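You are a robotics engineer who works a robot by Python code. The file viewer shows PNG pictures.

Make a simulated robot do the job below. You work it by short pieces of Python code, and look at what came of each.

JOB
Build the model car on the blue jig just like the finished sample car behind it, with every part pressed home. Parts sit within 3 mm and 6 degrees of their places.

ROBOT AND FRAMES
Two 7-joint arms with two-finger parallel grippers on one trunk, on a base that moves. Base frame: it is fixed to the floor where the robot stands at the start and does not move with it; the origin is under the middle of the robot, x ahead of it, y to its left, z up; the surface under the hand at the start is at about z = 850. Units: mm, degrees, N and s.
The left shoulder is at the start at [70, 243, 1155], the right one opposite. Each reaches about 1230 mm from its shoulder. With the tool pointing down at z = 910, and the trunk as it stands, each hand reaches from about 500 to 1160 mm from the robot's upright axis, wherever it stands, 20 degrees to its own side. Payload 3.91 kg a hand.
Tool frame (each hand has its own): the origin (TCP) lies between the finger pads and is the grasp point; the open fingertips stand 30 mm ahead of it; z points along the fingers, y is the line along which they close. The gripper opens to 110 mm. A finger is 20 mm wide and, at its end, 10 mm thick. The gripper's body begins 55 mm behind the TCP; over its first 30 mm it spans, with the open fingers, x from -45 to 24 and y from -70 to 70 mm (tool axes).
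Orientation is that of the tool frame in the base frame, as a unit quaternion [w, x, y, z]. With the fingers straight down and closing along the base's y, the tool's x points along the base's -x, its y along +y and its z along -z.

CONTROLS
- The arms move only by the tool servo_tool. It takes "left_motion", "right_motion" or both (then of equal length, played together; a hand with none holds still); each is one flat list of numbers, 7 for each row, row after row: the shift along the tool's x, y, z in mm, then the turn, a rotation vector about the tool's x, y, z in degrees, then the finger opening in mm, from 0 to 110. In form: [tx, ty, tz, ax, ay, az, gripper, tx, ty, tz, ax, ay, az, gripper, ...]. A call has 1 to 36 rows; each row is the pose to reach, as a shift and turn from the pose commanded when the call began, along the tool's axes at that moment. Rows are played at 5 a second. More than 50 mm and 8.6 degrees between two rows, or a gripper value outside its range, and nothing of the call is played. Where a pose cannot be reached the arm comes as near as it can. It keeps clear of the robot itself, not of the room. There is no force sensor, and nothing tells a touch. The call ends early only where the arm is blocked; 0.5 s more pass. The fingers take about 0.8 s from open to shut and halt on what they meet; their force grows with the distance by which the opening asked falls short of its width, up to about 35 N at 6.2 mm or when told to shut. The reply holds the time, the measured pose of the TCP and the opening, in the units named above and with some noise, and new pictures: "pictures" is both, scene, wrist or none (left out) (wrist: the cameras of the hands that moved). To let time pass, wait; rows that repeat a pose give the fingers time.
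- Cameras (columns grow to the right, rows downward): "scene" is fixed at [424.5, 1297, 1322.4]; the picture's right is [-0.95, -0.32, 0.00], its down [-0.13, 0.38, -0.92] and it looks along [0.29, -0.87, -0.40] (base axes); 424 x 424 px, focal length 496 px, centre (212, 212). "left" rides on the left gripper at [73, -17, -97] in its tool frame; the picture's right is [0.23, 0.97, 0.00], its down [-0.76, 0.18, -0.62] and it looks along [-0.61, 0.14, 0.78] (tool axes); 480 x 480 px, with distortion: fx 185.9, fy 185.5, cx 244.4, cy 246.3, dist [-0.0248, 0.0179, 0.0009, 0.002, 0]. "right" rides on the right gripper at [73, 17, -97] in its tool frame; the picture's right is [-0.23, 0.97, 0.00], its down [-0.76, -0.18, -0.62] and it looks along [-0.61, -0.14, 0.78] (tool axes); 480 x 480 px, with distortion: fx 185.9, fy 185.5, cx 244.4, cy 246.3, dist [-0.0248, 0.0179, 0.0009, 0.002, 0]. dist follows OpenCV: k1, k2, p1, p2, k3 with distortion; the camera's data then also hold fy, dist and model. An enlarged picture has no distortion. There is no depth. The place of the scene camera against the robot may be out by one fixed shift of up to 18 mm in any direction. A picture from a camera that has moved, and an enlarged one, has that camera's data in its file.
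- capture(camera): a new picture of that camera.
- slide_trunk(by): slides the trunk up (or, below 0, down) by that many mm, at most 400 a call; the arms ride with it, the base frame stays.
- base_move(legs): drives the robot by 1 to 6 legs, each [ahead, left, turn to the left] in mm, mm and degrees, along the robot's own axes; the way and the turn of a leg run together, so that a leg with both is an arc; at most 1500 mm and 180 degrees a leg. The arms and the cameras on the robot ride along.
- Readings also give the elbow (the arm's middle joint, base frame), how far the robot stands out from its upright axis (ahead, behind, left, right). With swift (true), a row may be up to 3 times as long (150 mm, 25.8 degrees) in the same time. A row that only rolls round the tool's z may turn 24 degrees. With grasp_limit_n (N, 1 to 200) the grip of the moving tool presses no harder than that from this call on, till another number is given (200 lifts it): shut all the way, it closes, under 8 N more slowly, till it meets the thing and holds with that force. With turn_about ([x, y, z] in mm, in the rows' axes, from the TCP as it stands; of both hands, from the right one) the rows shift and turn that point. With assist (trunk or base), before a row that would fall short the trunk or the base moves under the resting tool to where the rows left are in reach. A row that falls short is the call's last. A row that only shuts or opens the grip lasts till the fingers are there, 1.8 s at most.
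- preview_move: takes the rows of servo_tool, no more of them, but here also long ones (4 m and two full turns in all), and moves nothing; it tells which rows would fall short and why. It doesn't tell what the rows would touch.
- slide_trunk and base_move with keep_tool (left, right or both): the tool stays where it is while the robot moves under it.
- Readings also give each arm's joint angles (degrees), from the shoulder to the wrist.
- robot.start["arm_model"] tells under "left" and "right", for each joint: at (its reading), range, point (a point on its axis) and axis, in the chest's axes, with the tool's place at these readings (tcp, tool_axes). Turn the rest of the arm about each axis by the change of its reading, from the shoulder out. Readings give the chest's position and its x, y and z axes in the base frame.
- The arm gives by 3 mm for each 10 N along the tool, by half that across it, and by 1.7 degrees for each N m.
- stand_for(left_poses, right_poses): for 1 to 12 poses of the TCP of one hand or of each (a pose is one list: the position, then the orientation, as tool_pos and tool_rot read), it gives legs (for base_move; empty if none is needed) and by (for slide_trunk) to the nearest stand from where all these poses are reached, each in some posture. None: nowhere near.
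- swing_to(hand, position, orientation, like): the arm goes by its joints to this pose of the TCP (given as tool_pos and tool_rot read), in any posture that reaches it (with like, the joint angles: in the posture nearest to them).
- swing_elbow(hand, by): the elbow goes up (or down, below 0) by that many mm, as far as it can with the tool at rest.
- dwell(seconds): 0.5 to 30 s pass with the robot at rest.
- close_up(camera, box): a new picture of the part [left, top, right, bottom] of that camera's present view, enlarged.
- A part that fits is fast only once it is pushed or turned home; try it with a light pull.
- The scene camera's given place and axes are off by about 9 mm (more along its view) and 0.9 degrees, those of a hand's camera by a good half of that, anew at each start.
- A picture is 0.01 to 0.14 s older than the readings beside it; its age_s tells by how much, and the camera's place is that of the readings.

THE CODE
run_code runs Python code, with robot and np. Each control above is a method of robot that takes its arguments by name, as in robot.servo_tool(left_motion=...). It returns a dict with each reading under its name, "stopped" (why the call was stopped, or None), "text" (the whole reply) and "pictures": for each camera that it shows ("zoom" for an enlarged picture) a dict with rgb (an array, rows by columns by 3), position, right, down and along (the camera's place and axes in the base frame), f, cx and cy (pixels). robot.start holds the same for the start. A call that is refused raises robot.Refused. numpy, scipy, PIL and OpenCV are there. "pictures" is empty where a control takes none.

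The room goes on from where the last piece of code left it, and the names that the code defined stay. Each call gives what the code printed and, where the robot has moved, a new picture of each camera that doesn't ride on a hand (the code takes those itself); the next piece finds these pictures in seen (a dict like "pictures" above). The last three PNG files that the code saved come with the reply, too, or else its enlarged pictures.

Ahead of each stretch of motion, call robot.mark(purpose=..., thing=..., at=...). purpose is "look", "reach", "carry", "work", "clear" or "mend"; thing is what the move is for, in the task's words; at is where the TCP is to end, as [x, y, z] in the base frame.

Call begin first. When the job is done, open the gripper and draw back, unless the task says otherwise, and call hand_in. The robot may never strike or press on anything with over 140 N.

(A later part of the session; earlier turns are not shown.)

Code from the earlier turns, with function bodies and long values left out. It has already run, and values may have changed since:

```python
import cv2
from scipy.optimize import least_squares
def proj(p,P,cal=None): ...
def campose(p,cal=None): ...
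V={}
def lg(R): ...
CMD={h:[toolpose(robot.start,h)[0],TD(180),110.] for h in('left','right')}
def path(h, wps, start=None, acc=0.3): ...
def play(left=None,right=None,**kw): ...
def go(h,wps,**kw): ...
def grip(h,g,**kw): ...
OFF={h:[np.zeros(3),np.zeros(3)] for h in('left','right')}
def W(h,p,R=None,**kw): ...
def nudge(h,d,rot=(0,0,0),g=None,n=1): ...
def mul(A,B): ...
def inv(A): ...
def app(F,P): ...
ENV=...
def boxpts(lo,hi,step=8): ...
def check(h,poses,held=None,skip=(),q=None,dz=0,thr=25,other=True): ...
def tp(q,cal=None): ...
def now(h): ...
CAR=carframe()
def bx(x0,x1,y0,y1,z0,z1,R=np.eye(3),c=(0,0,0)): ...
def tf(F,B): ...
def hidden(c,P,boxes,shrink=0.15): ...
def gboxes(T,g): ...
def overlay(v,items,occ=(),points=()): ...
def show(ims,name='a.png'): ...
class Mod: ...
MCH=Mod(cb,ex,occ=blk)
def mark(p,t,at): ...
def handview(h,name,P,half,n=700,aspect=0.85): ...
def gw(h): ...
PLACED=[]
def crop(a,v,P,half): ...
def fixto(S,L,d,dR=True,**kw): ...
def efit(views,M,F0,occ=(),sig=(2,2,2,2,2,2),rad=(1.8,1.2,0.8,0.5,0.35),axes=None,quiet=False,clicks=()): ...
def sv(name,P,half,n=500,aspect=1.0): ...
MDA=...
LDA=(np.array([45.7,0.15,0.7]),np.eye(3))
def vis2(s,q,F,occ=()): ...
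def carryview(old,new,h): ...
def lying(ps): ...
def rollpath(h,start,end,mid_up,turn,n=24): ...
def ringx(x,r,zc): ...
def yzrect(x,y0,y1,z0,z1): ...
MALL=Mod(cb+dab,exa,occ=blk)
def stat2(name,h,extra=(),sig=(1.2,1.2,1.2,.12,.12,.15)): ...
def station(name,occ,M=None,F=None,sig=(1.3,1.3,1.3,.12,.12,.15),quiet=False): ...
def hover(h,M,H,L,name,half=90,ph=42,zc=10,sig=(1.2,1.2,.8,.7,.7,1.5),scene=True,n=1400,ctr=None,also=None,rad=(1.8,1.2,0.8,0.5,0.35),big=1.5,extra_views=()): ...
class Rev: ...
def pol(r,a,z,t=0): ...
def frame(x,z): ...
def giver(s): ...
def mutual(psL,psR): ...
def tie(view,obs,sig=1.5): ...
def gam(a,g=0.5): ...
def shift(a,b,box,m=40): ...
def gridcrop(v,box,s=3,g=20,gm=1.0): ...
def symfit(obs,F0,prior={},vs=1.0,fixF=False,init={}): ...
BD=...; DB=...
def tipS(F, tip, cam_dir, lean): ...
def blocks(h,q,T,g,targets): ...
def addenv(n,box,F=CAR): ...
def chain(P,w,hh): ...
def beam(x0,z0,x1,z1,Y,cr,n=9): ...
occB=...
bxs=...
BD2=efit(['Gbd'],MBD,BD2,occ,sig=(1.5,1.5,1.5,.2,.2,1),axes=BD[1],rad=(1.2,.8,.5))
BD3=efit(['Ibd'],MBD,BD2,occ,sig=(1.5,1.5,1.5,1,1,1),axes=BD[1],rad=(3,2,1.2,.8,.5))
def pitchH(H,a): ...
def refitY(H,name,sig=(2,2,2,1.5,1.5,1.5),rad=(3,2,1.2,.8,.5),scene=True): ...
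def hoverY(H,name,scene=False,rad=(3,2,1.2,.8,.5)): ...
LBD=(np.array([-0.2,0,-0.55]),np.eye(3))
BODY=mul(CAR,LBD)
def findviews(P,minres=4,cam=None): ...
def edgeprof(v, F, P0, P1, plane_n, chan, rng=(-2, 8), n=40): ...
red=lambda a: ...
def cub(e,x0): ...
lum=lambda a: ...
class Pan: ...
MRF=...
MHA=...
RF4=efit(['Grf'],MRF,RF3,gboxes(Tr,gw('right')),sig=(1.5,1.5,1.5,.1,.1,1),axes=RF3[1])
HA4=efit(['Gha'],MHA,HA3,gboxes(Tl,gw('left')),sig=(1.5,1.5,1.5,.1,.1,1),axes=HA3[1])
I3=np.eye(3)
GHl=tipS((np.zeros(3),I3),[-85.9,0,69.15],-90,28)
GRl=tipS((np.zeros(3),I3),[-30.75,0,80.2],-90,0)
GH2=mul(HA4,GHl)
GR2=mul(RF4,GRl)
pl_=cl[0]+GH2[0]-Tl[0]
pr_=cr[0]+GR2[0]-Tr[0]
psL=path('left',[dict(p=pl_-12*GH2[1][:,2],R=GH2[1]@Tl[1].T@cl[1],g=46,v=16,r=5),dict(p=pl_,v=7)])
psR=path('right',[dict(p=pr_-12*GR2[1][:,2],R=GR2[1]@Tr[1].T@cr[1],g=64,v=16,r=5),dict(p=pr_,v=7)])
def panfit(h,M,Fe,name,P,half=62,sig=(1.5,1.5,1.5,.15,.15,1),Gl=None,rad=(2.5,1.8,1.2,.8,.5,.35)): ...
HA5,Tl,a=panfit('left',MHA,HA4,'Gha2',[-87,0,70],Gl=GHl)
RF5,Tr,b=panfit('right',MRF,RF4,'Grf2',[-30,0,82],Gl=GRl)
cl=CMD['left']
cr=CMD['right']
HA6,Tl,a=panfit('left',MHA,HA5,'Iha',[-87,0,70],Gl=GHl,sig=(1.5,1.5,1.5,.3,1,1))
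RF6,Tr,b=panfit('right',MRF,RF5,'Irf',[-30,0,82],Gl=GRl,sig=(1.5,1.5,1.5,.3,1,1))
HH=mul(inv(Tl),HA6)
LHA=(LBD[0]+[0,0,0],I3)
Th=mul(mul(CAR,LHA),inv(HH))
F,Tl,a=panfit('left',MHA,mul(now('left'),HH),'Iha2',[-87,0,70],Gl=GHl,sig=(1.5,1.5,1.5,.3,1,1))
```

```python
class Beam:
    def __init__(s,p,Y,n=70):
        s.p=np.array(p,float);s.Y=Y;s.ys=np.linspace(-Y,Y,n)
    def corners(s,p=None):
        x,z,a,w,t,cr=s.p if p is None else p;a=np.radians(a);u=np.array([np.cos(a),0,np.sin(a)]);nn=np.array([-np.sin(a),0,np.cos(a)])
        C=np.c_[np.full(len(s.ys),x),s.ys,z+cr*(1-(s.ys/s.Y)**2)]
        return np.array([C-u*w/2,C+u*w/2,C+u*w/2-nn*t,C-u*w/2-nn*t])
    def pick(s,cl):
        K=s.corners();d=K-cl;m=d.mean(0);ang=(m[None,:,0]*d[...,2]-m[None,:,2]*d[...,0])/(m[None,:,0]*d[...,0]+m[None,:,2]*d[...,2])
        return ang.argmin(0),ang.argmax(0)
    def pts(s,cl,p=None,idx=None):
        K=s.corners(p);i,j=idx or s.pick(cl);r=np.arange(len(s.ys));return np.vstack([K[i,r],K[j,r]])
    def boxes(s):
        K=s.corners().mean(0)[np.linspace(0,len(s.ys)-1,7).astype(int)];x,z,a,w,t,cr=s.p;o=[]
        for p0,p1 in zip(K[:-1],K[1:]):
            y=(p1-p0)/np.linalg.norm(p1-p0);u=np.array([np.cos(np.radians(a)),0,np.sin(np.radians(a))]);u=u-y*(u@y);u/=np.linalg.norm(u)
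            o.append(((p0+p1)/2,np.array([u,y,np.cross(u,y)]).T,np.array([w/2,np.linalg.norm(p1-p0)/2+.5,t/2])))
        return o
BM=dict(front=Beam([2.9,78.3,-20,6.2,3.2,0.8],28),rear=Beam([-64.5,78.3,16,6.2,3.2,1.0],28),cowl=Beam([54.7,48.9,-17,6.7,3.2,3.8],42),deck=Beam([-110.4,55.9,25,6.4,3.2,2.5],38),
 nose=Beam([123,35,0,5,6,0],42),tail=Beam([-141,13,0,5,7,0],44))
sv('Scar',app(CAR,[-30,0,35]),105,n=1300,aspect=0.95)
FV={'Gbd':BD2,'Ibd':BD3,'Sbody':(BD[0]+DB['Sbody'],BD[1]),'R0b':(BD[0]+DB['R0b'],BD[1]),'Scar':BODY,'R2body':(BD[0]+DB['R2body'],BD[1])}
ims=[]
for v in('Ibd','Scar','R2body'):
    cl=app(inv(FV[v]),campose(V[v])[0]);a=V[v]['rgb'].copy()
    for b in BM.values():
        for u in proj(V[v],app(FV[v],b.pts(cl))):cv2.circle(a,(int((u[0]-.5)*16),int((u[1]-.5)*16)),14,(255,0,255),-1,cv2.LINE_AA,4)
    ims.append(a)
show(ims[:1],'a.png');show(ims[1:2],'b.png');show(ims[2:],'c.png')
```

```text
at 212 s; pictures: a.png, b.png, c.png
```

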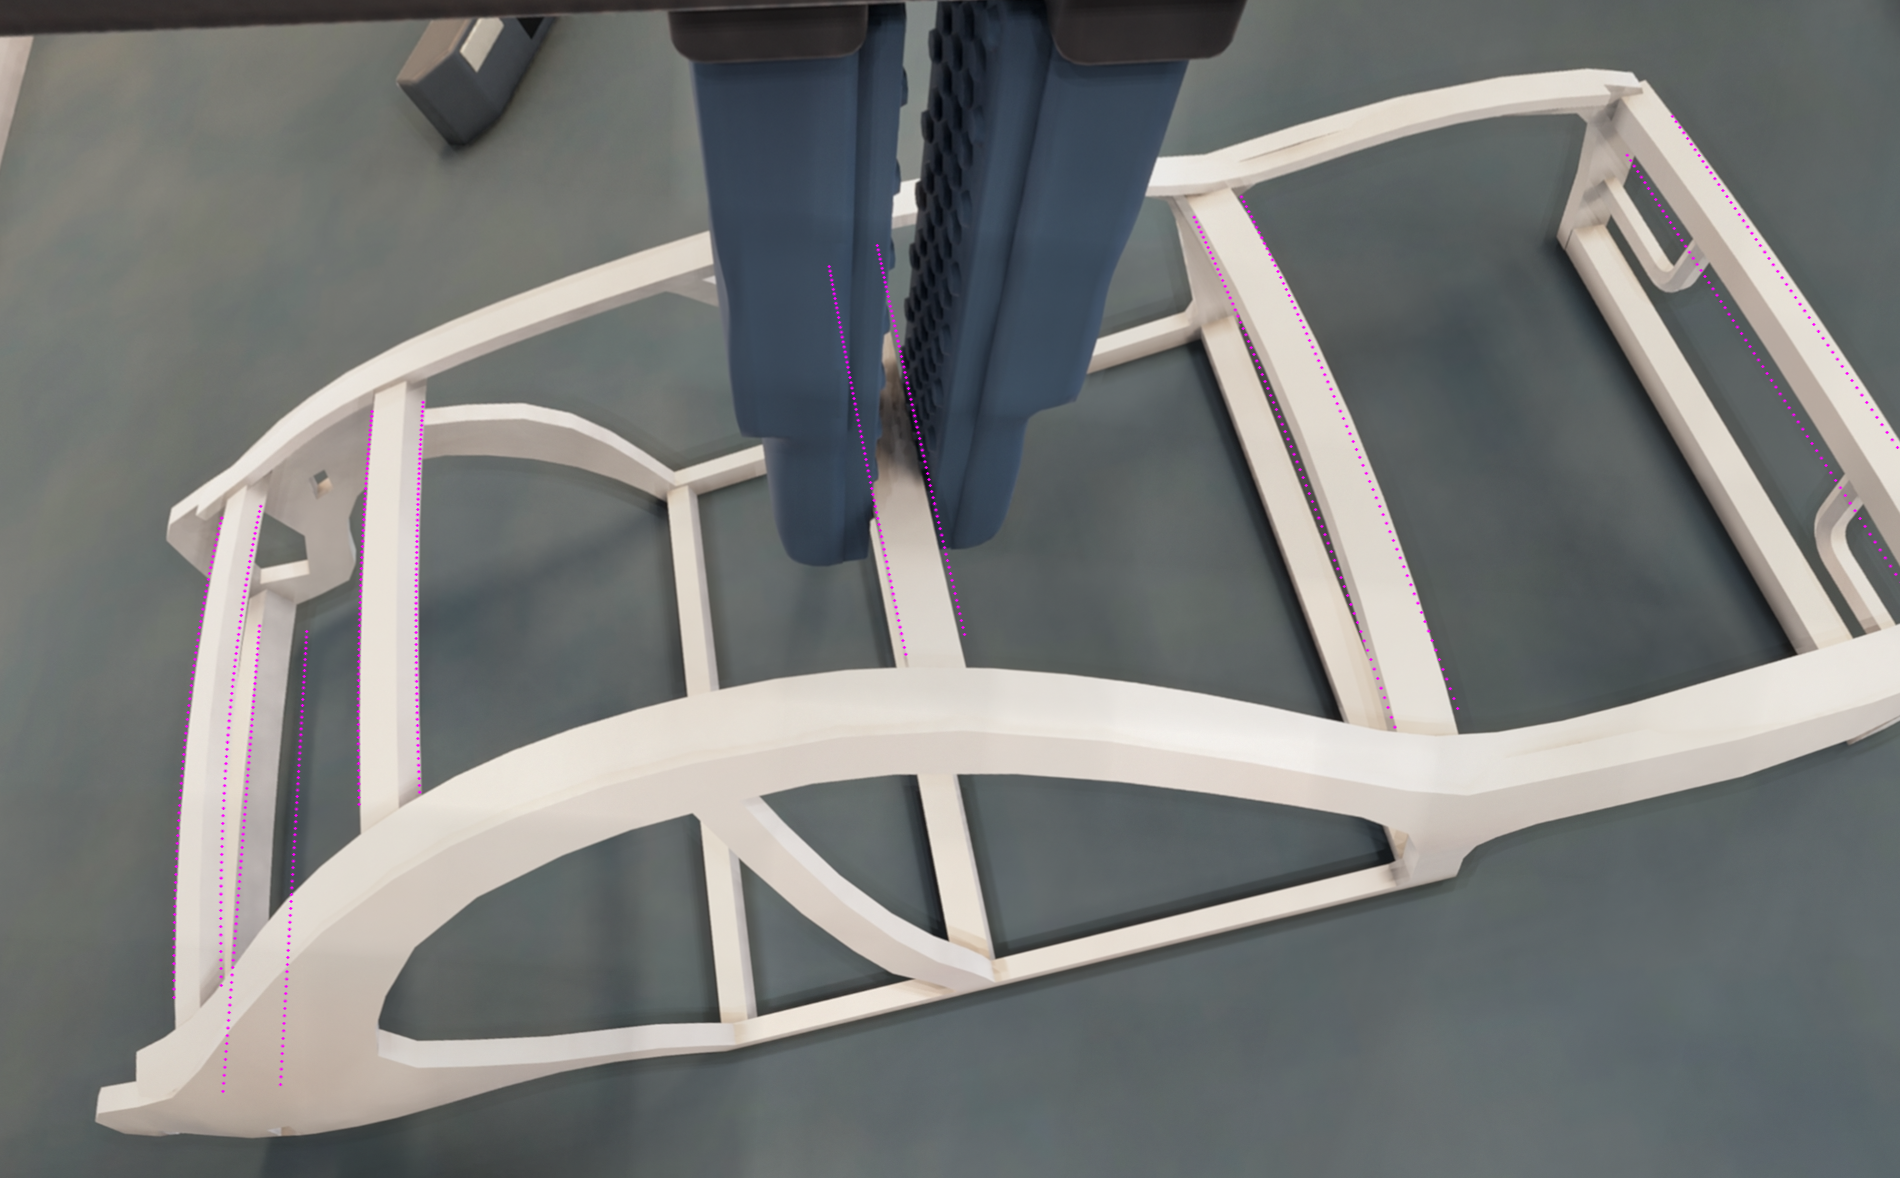

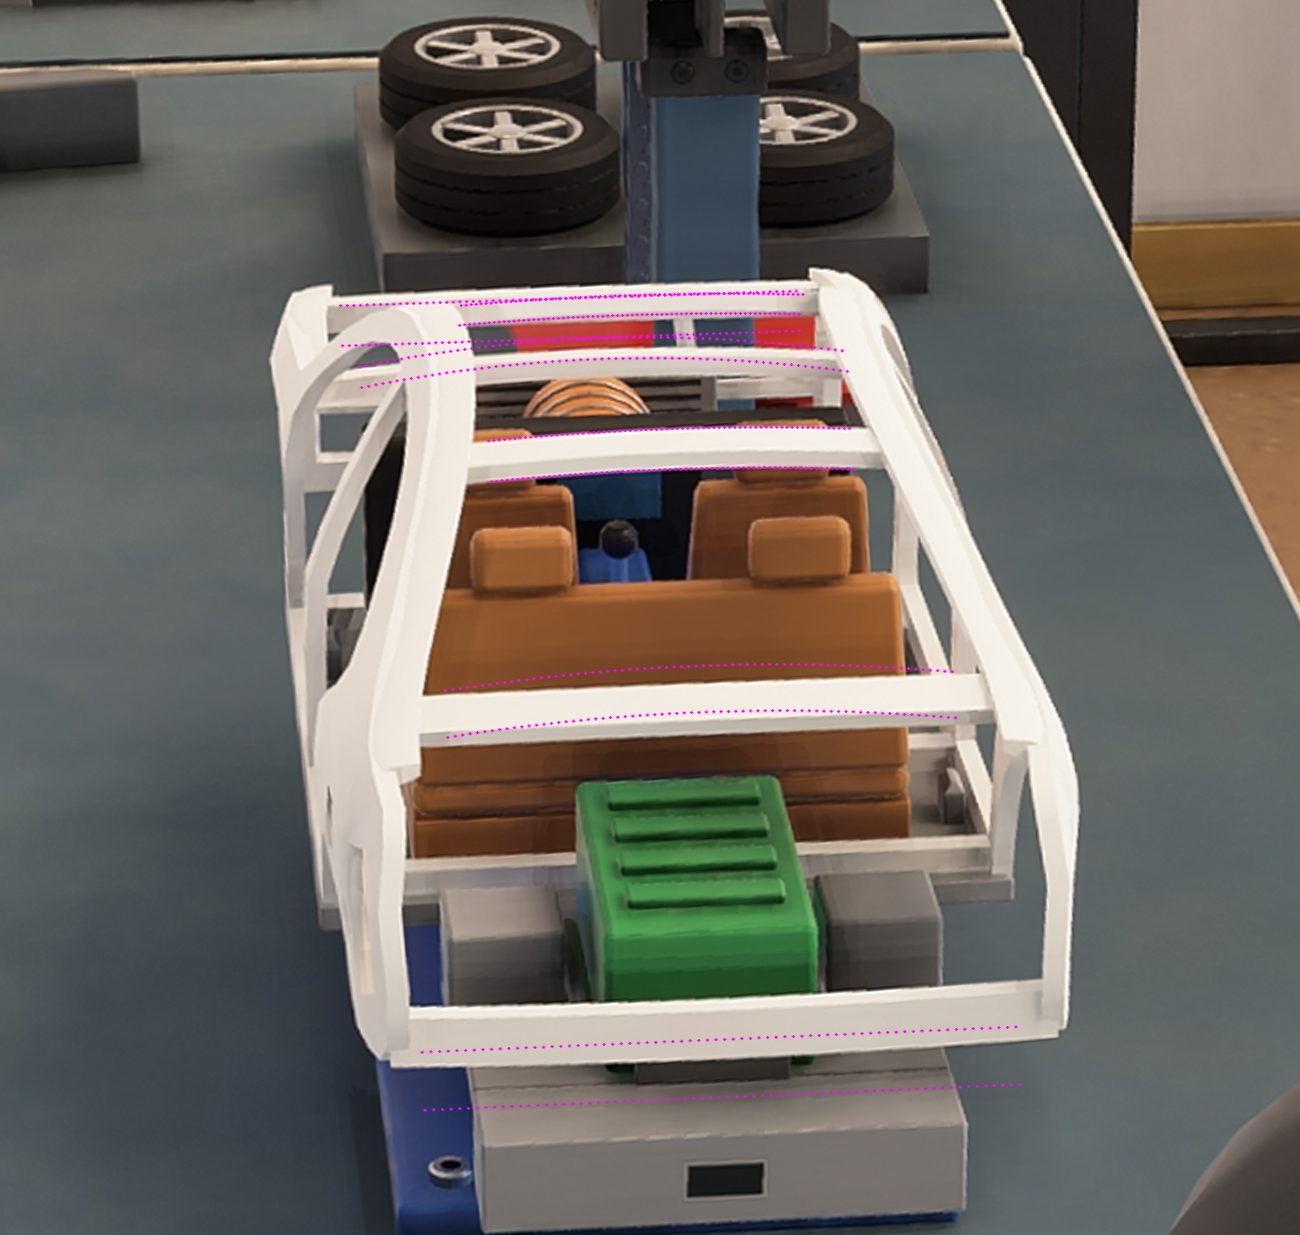

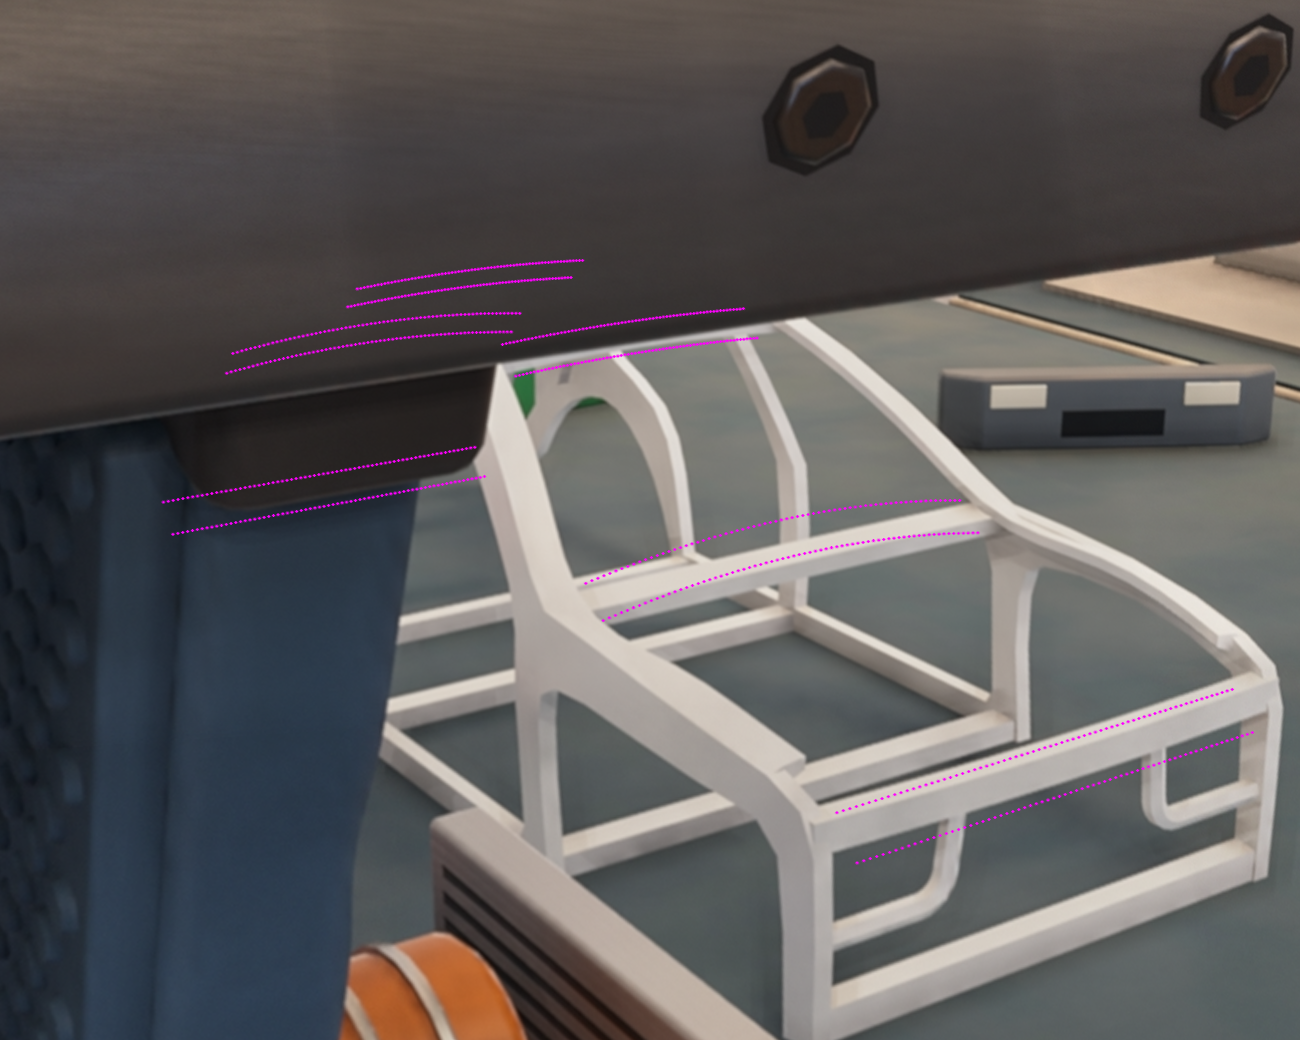

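```python
def corners(s,p=None):
    x,z,a,w,t,cr,bow=s.p if p is None else p;a=np.radians(a);u=np.array([np.cos(a),0,np.sin(a)]);nn=np.array([-np.sin(a),0,np.cos(a)])
    k=1-(s.ys/s.Y)**2;C=np.c_[x+bow*k,s.ys,z+cr*k]
    return np.array([C-u*w/2,C+u*w/2,C+u*w/2-nn*t,C-u*w/2-nn*t])
def bboxes(s):
    K=s.corners().mean(0)[np.linspace(0,len(s.ys)-1,7).astype(int)];x,z,a,w,t,cr,bow=s.p;o=[]
    for p0,p1 in zip(K[:-1],K[1:]):
        y=(p1-p0)/np.linalg.norm(p1-p0);u=np.array([np.cos(np.radians(a)),0,np.sin(np.radians(a))]);u=u-y*(u@y);u/=np.linalg.norm(u)
        o.append(((p0+p1)/2,np.array([u,y,np.cross(u,y)]).T,np.array([w/2,np.linalg.norm(p1-p0)/2+.5,t/2])))
    return o
Beam.corners=corners;Beam.boxes=bboxes
BM=dict(front=Beam([2.9,78.3,-22,6.2,3.2,0.7,0],28),rear=Beam([-64.5,78.3,16,6.2,3.2,1.0,0],28),cowl=Beam([54.7,48.7,-17,6.7,3.2,0.6,3],42),deck=Beam([-110.4,55.7,25,6.4,3.4,0.6,-2],38),
 nose=Beam([122.5,37.5,0,5,5.2,0,0],42),tail=Beam([-137,18.5,0,5,6.5,0,0],44))
nside=len(occB)-4*8;occS=occB[:nside]
IMS={}
def gim(v):
    if v not in IMS or IMS[v][0] is not V[v]['rgb']:IMS[v]=(V[v]['rgb'],cv2.GaussianBlur(np.sqrt(V[v]['rgb'].astype(np.float32)+8)*16,(0,0),1.0))
    return IMS[v][1]
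GO={'Gbd':gboxes(tp(V['Gbd']),24),'Ibd':gboxes(tp(V['Ibd']),5.5),'R2body':gboxes(tp(V['R2body']),8.8),'R0b':gboxes(tp(V['R0b']),100)}
for n,b in BM.items():
    p0=b.p.copy()
    for rr in(2.5,1.5,1,.6):
        data=[]
        for v,F in FV.items():
            q=V[v];c=campose(q)[0];cl=app(inv(F),c);idx=b.pick(cl);P=b.pts(cl,idx=idx);Pw=app(F,P);uv=proj(q,Pw);H_,W_=q['rgb'].shape[:2]
            oc=[tf(F,B) for B in occS+[B for m,o in BM.items() if m!=n for B in o.boxes()]]+GO.get(v,[])
            ok=(uv[:,0]>8)&(uv[:,0]<W_-8)&(uv[:,1]>8)&(uv[:,1]<H_-8)&~hidden(c,Pw,oc,0)
            if v=='Sbody':ok&=uv[:,0]>190
            if ok.sum()<10:continue
            t=proj(q,app(F,P+[0,.1,0]))-uv;t/=np.linalg.norm(t,axis=1)[:,None];nn=np.c_[-t[:,1],t[:,0]];sc=q['f']/np.linalg.norm(Pw.mean(0)-c);r=max(rr*sc,2.5);s=np.arange(-np.ceil(r)-1,np.ceil(r)+1.01,.5)
            U=(uv[:,None]+s[None,:,None]*nn[:,None]-.5).astype(np.float32);Sx=cv2.remap(gim(v),U[...,0],U[...,1],cv2.INTER_LINEAR);G=np.linalg.norm(Sx[:,2:]-Sx[:,:-2],axis=2);i=G.argmax(1);ok&=G.max(1)>12
            data.append((q,F,cl,idx,ok,uv+s[1:-1][i][:,None]*nn,nn,sc))
        def res(p):return np.concatenate([(((proj(q,app(F,b.pts(cl,p,idx)))-u)*nn).sum(1)/sc)[ok] for q,F,cl,idx,ok,u,nn,sc in data]+[(p-p0)/[5,5,4,1,1,2,3]])
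        so=least_squares(res,b.p,loss='cauchy',f_scale=rr*0.4);b.p=so.x
    print(n,np.round(b.p,2),[int(d[4].sum()) for d in data],round(float(np.median(np.abs(so.fun))),2))
class Stat:
    def __init__(s):s.refresh()
    def refresh(s):
        s.cage=[tf(LBD,B) for B in occS+bxs];s.bm={n:[tf(LBD,B) for B in b.boxes()] for n,b in BM.items()}
        s.boxes=s.cage+[B for v in s.bm.values() for B in v]
    def at(s,F):return [tf(F,B) for B in s.boxes]
    def vis(s,q,F,occ=()):
        occ=list(q.get('occ',occ));c=campose(q)[0];Fb=mul(F,LBD);cl=app(inv(Fb),c);H_,W_=q['rgb'].shape[:2]
        pl=[(c_,R_,h_+0.6) for m,l in PLACED if m is not MDA for c_,R_,h_ in m.at(mul(F,l))]
        ok1=MALL.vis(q,F,occ+pl+[(c_,R_,h_+1) for c_,R_,h_ in s.at(F)]);P=[MALL.P];D=[MALL.D];O=[ok1]
        for n,b in BM.items():
            p=app(LBD,b.pts(cl));Pw=app(F,p);uv=proj(q,Pw)
            oc=occ+pl+MDA.at(mul(F,LDA))+[tf(F,B) for B in s.cage[:len(occS)]+[B for m,v in s.bm.items() if m!=n for B in v]]
            O.append((uv[:,0]>8)&(uv[:,0]<W_-8)&(uv[:,1]>8)&(uv[:,1]<H_-8)&~hidden(c,Pw,oc,0));P.append(p);D.append(np.tile([0,1.,0],(len(p),1)))
        ok2=MBD0.vis(q,Fb,occ+pl+MDA.at(mul(F,LDA))+MCH.at(F)[3:]+[tf(F,B) for v in s.bm.values() for B in v]);P.append(app(LBD,MBD0.P));D.append(MBD0.D);O.append(ok2)
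        s.P=np.vstack(P);s.D=np.vstack(D);return np.concatenate(O)
MBD0=Mod(bxs,occ=occS);MST=Stat()
for k in [k for k in ENV if k.startswith('cage')]:ENV.pop(k)
for i,B in enumerate(MST.at(CAR)):ENV['cage%d'%i]=B
efit(['Scar'],MST,CAR,[],sig=(.01,1,1,.3,.3,.3),axes=CAR[1])
show([overlay('Scar',[(MST,CAR)])],'a.png')
```

```text
front [  3.32  80.51 -16.58   5.89   5.64   0.17  -0.04] [118, 26, 122, 135, 135] 0.16
rear [-64.23  78.11  15.58   6.88   2.87   0.95  -0.04] [133, 135, 123, 140, 140] 0.06
cowl [54.47 48.3  -7.41  6.75  3.94  1.1   2.19] [71, 119, 121, 138, 91, 106] 0.2
deck [-110.95   55.21   26.19    7.31    3.38    0.9    -1.58] [79, 90, 33, 86, 136] 0.1
nose [122.51  36.42  -8.19   4.87   4.78  -0.07   0.98] [104, 99, 102, 66, 67, 134] 0.11
tail [-139.21   18.92    0.04   -5.41    8.04    0.65   -1.03] [0, 4, 71, 78] 0.09
efit d [ 0.   -0.03  0.05 -0.06 -0.01  0.09] sd [0.01 0.25 0.08 0.14 0.05 0.13] n [1182] med [0.09]
at 212 s; pictures: a.png
```

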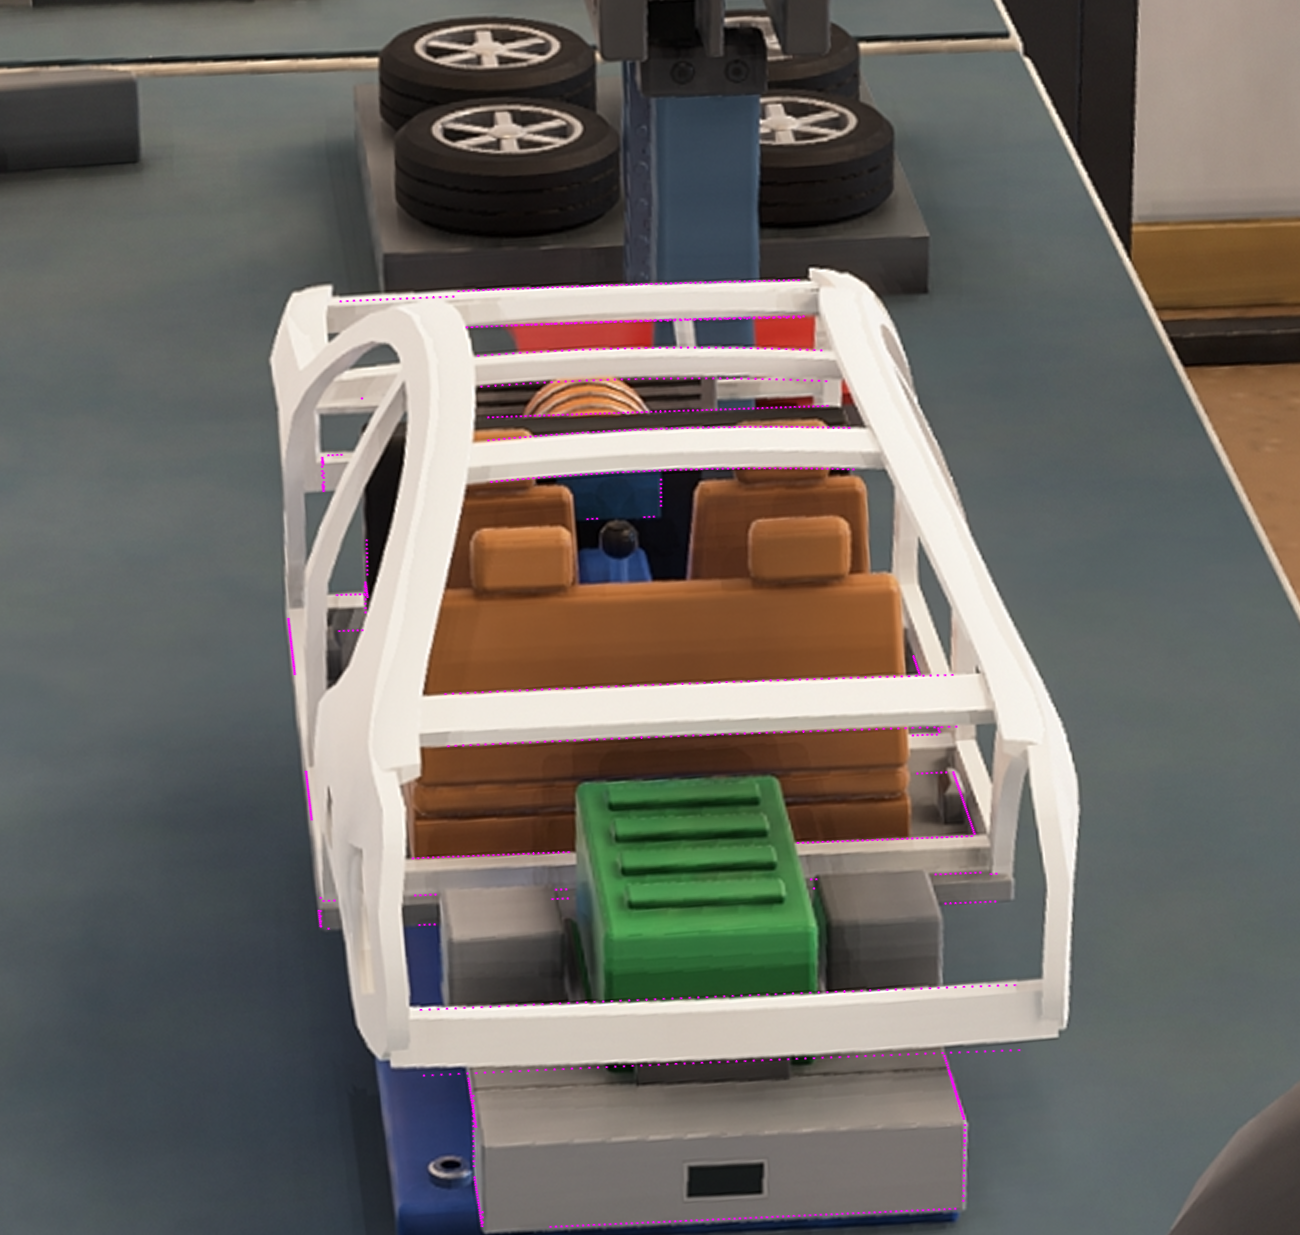

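```python
BM['front'].p=np.array([2.9,78.3,-22,6.4,3.0,0.7,0]);tailB=BM.pop('tail');occS.append(bx(-142.5,-136.5,-47,47,11.5,19.5));MST.refresh()
for k in [k for k in ENV if k.startswith('cage')]:ENV.pop(k)
for i,B in enumerate(MST.at(CAR)):ENV['cage%d'%i]=B
def hov(h,M,H,L,name,ctr,P,half=110,ph=60,scene=True,sig=(1,1,1,.7,.7,.7),rad=(2,1.2,.8,.5,.35),n=1500,aspect=0.9,ssig=(1.3,1.3,1.3,.12,.12,.15),sh=None):
    T=now(h);Fp=mul(T,H);handview(h,name,app(CAR,ctr),half,n=n,aspect=aspect)
    o='right' if h=='left' else 'left';oo=gboxes(now(o),gw(o))
    station(name,gboxes(T,gw(h))+oo+[(c,R,hh+1.5) for c,R,hh in M.at(Fp)],M=MST,sig=ssig)
    T=tp(V[name]);Fp=mul(T,H);occ=gboxes(T,gw(h))+oo;vs=[name];Pw=app(Fp,P)
    sv(name+'s',Pw,sh or ph,n=800,aspect=0.9)
    if scene:vs.append(name+'s')
    pl=[B for m,l in PLACED for B in m.at(mul(CAR,l))]
    Fp=efit(vs,M,Fp,occ+pl+MCH.at(CAR)+([] if isinstance(M,Pan) else MST.at(CAR)),sig=sig,axes=CAR[1],rad=rad,piv=P)
    Lp=mul(inv(CAR),Fp);e=app(Lp,P)-app(L,P);r=lg(Lp[1]@L[1].T)
    print('PART err',e,'rot',r,'| off',T[0]-CMD[h][0],'tool in part',mul(inv(Fp),T)[0])
    show([crop(overlay(name,[(M,Fp),(MST,CAR)],occ),name,Pw,ph),overlay(name+'s',[(M,Fp),(MST,CAR)],occ)])
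    return dict(e=e,r=r,H=mul(inv(T),Fp),T=T,Fp=Fp,Lp=Lp,c=(CMD[h][0].copy(),CMD[h][1].copy()))
_efit0=efit
class Shifted:
    def __init__(s,M,p):s.M=M;s.p=np.array(p,float)
    def vis(s,q,F,occ=()):
        ok=s.M.vis(q,mul(F,(-s.p,I3)),occ);s.P=s.M.P-s.p;s.D=s.M.D;return ok
def efit(views,M,F0,*a,piv=None,**k):
    if piv is None:return _efit0(views,M,F0,*a,**k)
    p=np.array(piv,float);return mul(_efit0(views,Shifted(M,p),mul(F0,(p,I3)),*a,**k),(-p,I3))
PHA=[-87.2,0,72];PRF=[-30.75,0,85]
c=CMD['left'];ENV.pop('hatch',None)
heldH=np.vstack([boxpts([-104,-48,51],[-70,48,62],8),boxpts([-90,-42,62],[-70,42,81],8)])@HH[1].T+HH[0]
psL=path('left',[dict(p=c[0]+[5,-20,90],r=50,v=35),W('left',Th[0]+[-20,90,62],Th[1],r=50,v=40),W('left',Th[0]+[0,0,48],Th[1],r=12,v=25),W('left',Th[0]+[0,0,27],Th[1],v=12)])
check('left',psL,held=heldH,thr=8)
mark('carry','hatch',Th[0])
play(left=psL)
S=hov('left',MHA,HH,LHA,'Hha',[-70,0,40],PHA)
```

```text
left 17 rows; ik err 0.2 q end [ 76.  92. -72. 129. 112. -72.  47.] {'held-cage2': (4.7, 16), 'held-cage3': (0.3, 16), 'held-cage4': (1.4, 16), 'held-cage22': (4.0, 16), 'held-cage23': (4.0, 16), 'held-cage46': (4.7, 16), 'held-cage47': (0.3, 16), 'held-cage48': (1.4, 16), 'held-cage66': (4.0, 16), 'held-cage67': (4.0, 16), 'held-cage101': (2.5, 16), 'held-cage102': (2.4, 16), 'held-cage103': (2.4, 16), 'held-cage104': (2.4, 16), 'held-cage105': (2.4, 16), 'held-cage106': (2.5, 16)}
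left t 215.8 pos [ 521.9  423.4 1024.4] d [-2.66 -2.46  1.34] drot [ 0.07  0.14 -0.05] grip 37.6 q [73.7, 92.8, -68.6, 130.6, 111.9, -72.3, 48.0] elb [83.1, 784.0, 1166.7]
efit d [-0.5   0.75  0.98 -0.02  0.03  0.13] sd [0.14 0.09 0.16 0.11 0.08 0.08] n [842] med [0.12]
efit d [-0.14  0.15  0.54 -0.69 -0.   -0.31] sd [0.09 0.07 0.09 0.12 0.31 0.13] n [210, 179] med [0.1, 0.15]
PART err [ 0.76 -0.17 26.45] rot [-0.8   0.21 -0.58] | off [-1.89 -2.02 -0.15] tool in part [-100.07   -0.34   95.69]
at 216 s; pictures: scene, a.png
```

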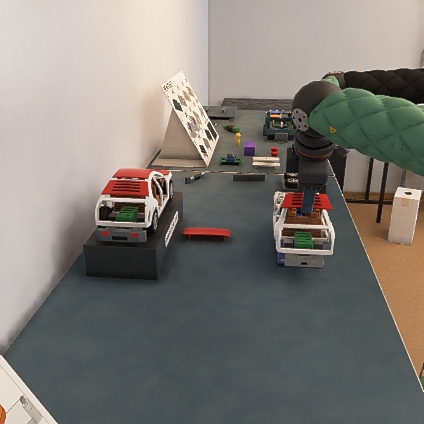

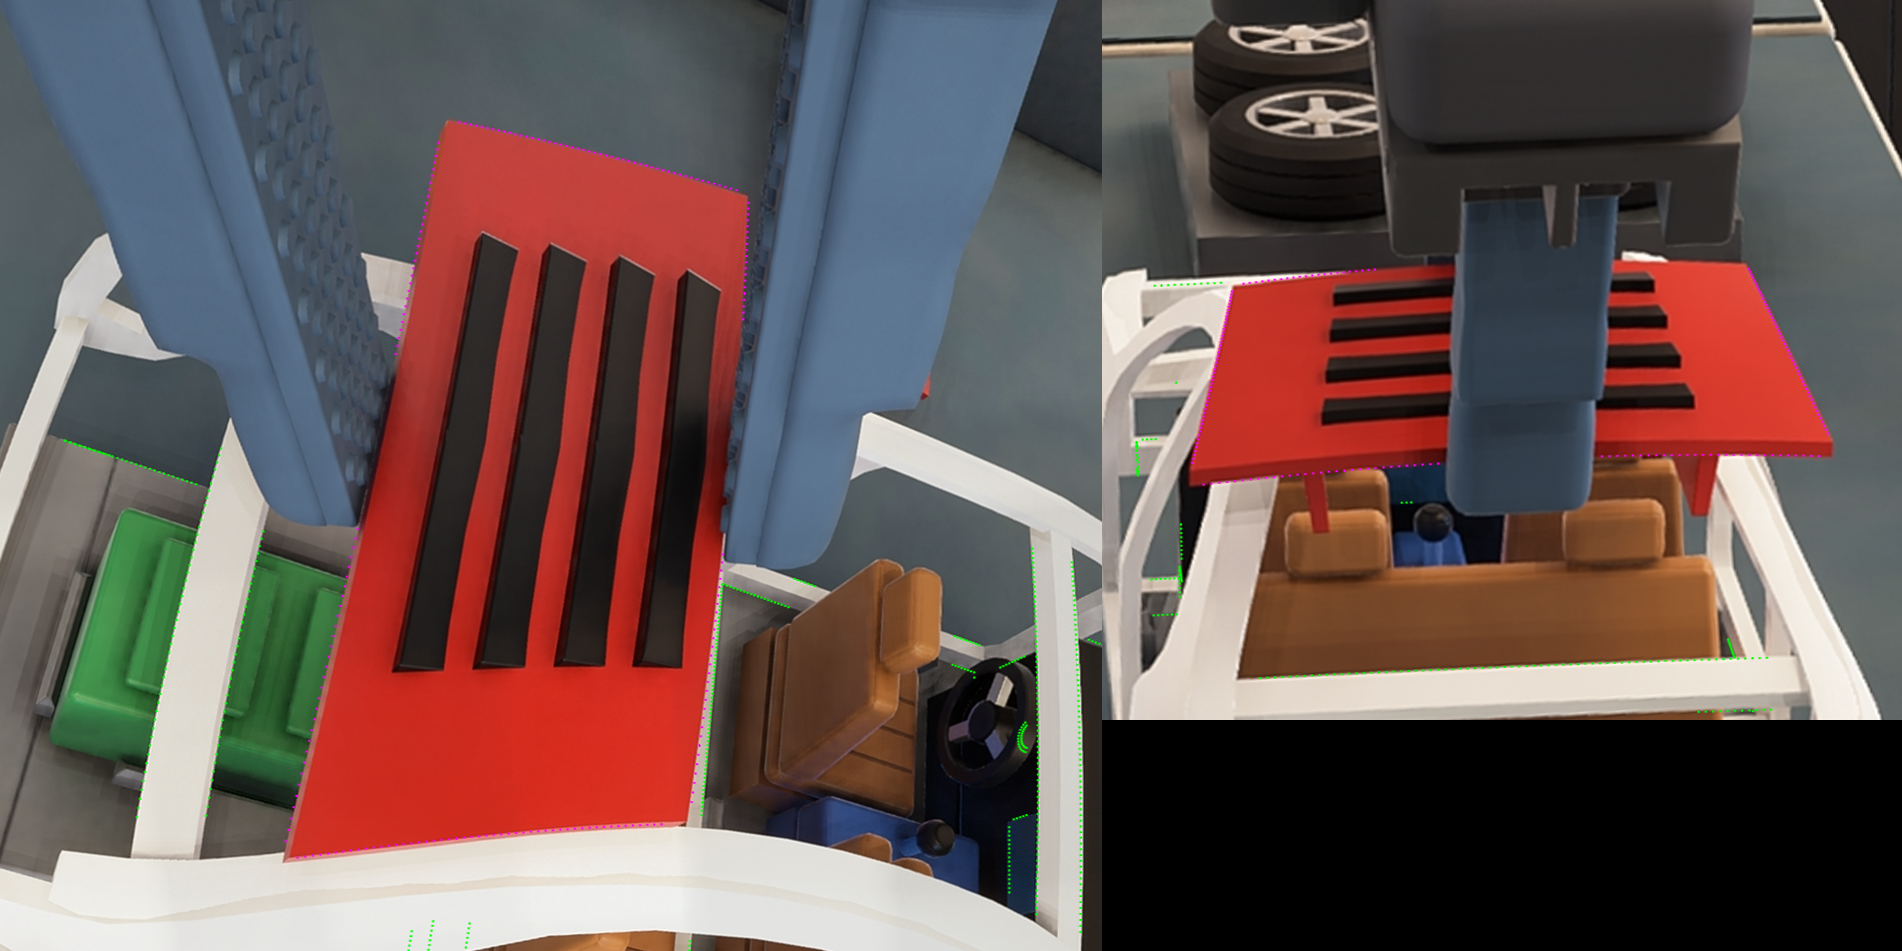

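```python
go('left',[fixto(S,LHA,[-0.8,0,22],v=5,r=2),fixto(S,LHA,[0,0,3.2],v=6)])
S=hov('left',MHA,S['H'],LHA,'Hha2',[-70,0,40],PHA)
```

```text
left t 217.1 pos [ 522.4  425.3 1001.4] d [-1.7  -1.33  1.63] drot [-0.17  0.1  -0.19] grip 37.6 q [71.7, 93.5, -70.1, 131.0, 110.0, -68.7, 47.0] elb [76.9, 784.6, 1166.0]
efit d [-1.24  0.54  0.89  0.   -0.05  0.09] sd [0.15 0.09 0.16 0.11 0.07 0.08] n [907] med [0.13]
efit d [ 0.05  0.08 -0.2  -0.01  0.07  0.05] sd [0.09 0.07 0.09 0.13 0.3  0.13] n [210, 180] med [0.06, 0.09]
PART err [-0.01  0.51  3.04] rot [ 0.07 -0.23 -0.04] | off [-1.53 -1.75 -0.17] tool in part [-100.15   -0.42   95.88]
at 217 s; pictures: scene, a.png
```

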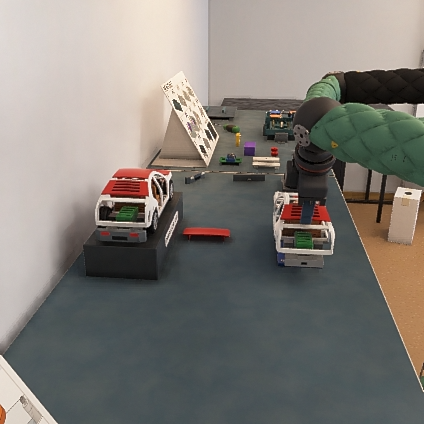

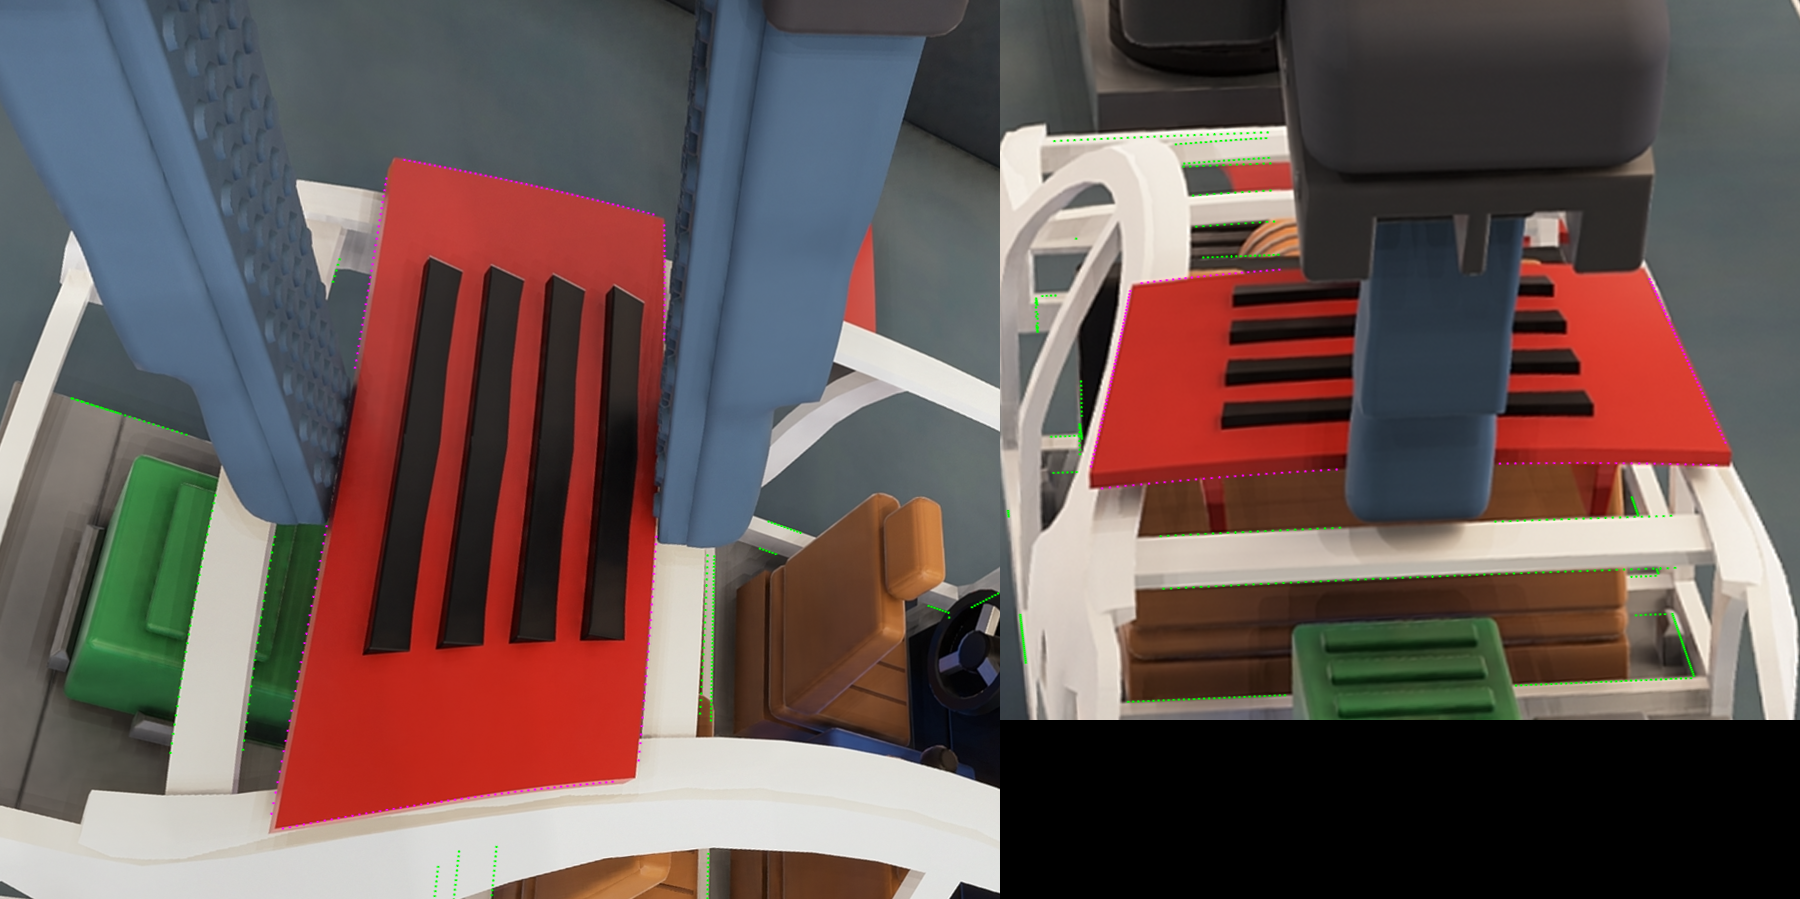

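```python
nrm=np.array([np.sin(np.radians(22)),0,-np.cos(np.radians(22))])
w=[fixto(S,LHA,[-0.4,-0.4,0],v=2,r=0.5),fixto(S,LHA,np.array([-0.4,-0.4,0])+5.5*nrm,v=3)]
mark('work','hatch',w[0]['p']+OFF['left'][0])
ps=path('left',w);pe,Re,g=ps[-1];p1=w[0]['p']+CAR[1]@nrm*0.8
ps+=[(pe,Re,g),((pe+p1)/2,Re,g),(p1,Re,g)]
play(left=ps)
S0=S
S=hov('left',MHA,S['H'],LHA,'Hha3',[-70,0,40],PHA,sig=(1.5,1,1.5,.7,1.5,.7))
```

```text
left t 218.7 pos [521.7 424.8 998.9] d [-1.53 -1.63  2.86] drot [-0.14 -0.19 -0.06] grip 37.6 q [71.4, 93.5, -70.0, 131.1, 109.6, -68.4, 47.2] elb [76.9, 784.6, 1166.0]
efit d [-0.66 -1.27  0.52 -0.01 -0.05  0.13] sd [0.14 0.09 0.15 0.11 0.07 0.07] n [891] med [0.12]
efit d [ 0.03 -0.03 -0.1  -0.31 -0.07 -0.2 ] sd [0.1  0.08 0.09 0.13 0.32 0.14] n [211, 180] med [0.08, 0.09]
PART err [ 0.55 -0.18  0.65] rot [-0.27 -0.14 -0.04] | off [-1.21 -2.28  1.3 ] tool in part [-100.16   -0.56   95.99]
at 219 s; pictures: scene, a.png
```

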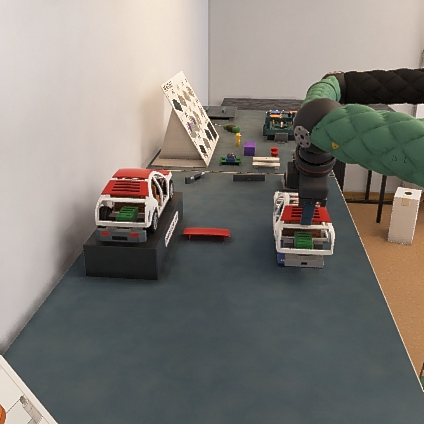

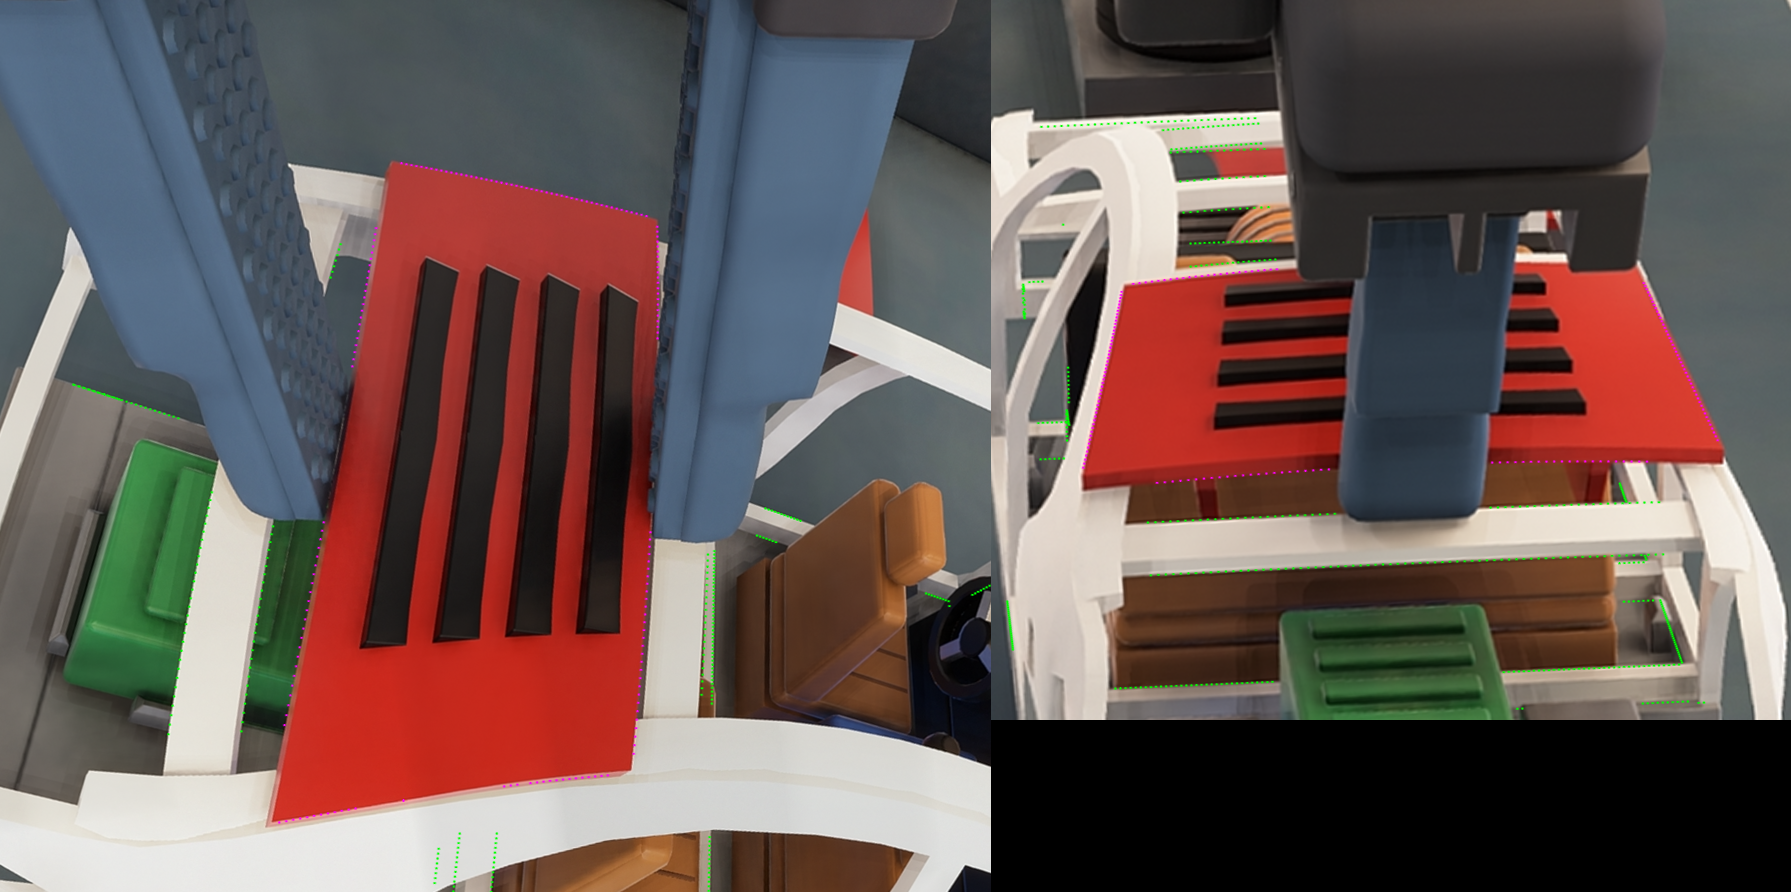

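```python
mark('clear','hatch',CMD['left'][0]+OFF['left'][0])
grip('left',43,grasp_limit_n=200)
S=hov('left',MHA,S['H'],LHA,'Hha4',[-70,0,40],PHA,sig=(2.5,1,2,.7,1.5,.7),rad=(3,2,1.2,.8,.5,.35))
```

```text
left t 219.5 pos [521.2 425.4 998.1] d [-2.03 -1.03  2.06] drot [-0.16 -0.05  0.03] grip 42.3 q [71.3, 93.6, -70.0, 131.1, 109.7, -68.5, 47.2] elb [72.9, 786.6, 1166.1]
efit d [-0.93 -0.12  0.51 -0.01 -0.    0.14] sd [0.14 0.09 0.15 0.11 0.07 0.08] n [872] med [0.13]
efit d [ 1.18  0.55  0.26  0.06 -0.18  0.03] sd [0.09 0.08 0.1  0.14 0.34 0.15] n [257, 176] med [0.07, 0.09]
PART err [ 0.59 -0.18  0.69] rot [-0.26 -0.24  0.05] | off [-1.98 -1.31  1.1 ] tool in part [-101.26   -1.08   95.77]
at 220 s; pictures: scene, a.png
```

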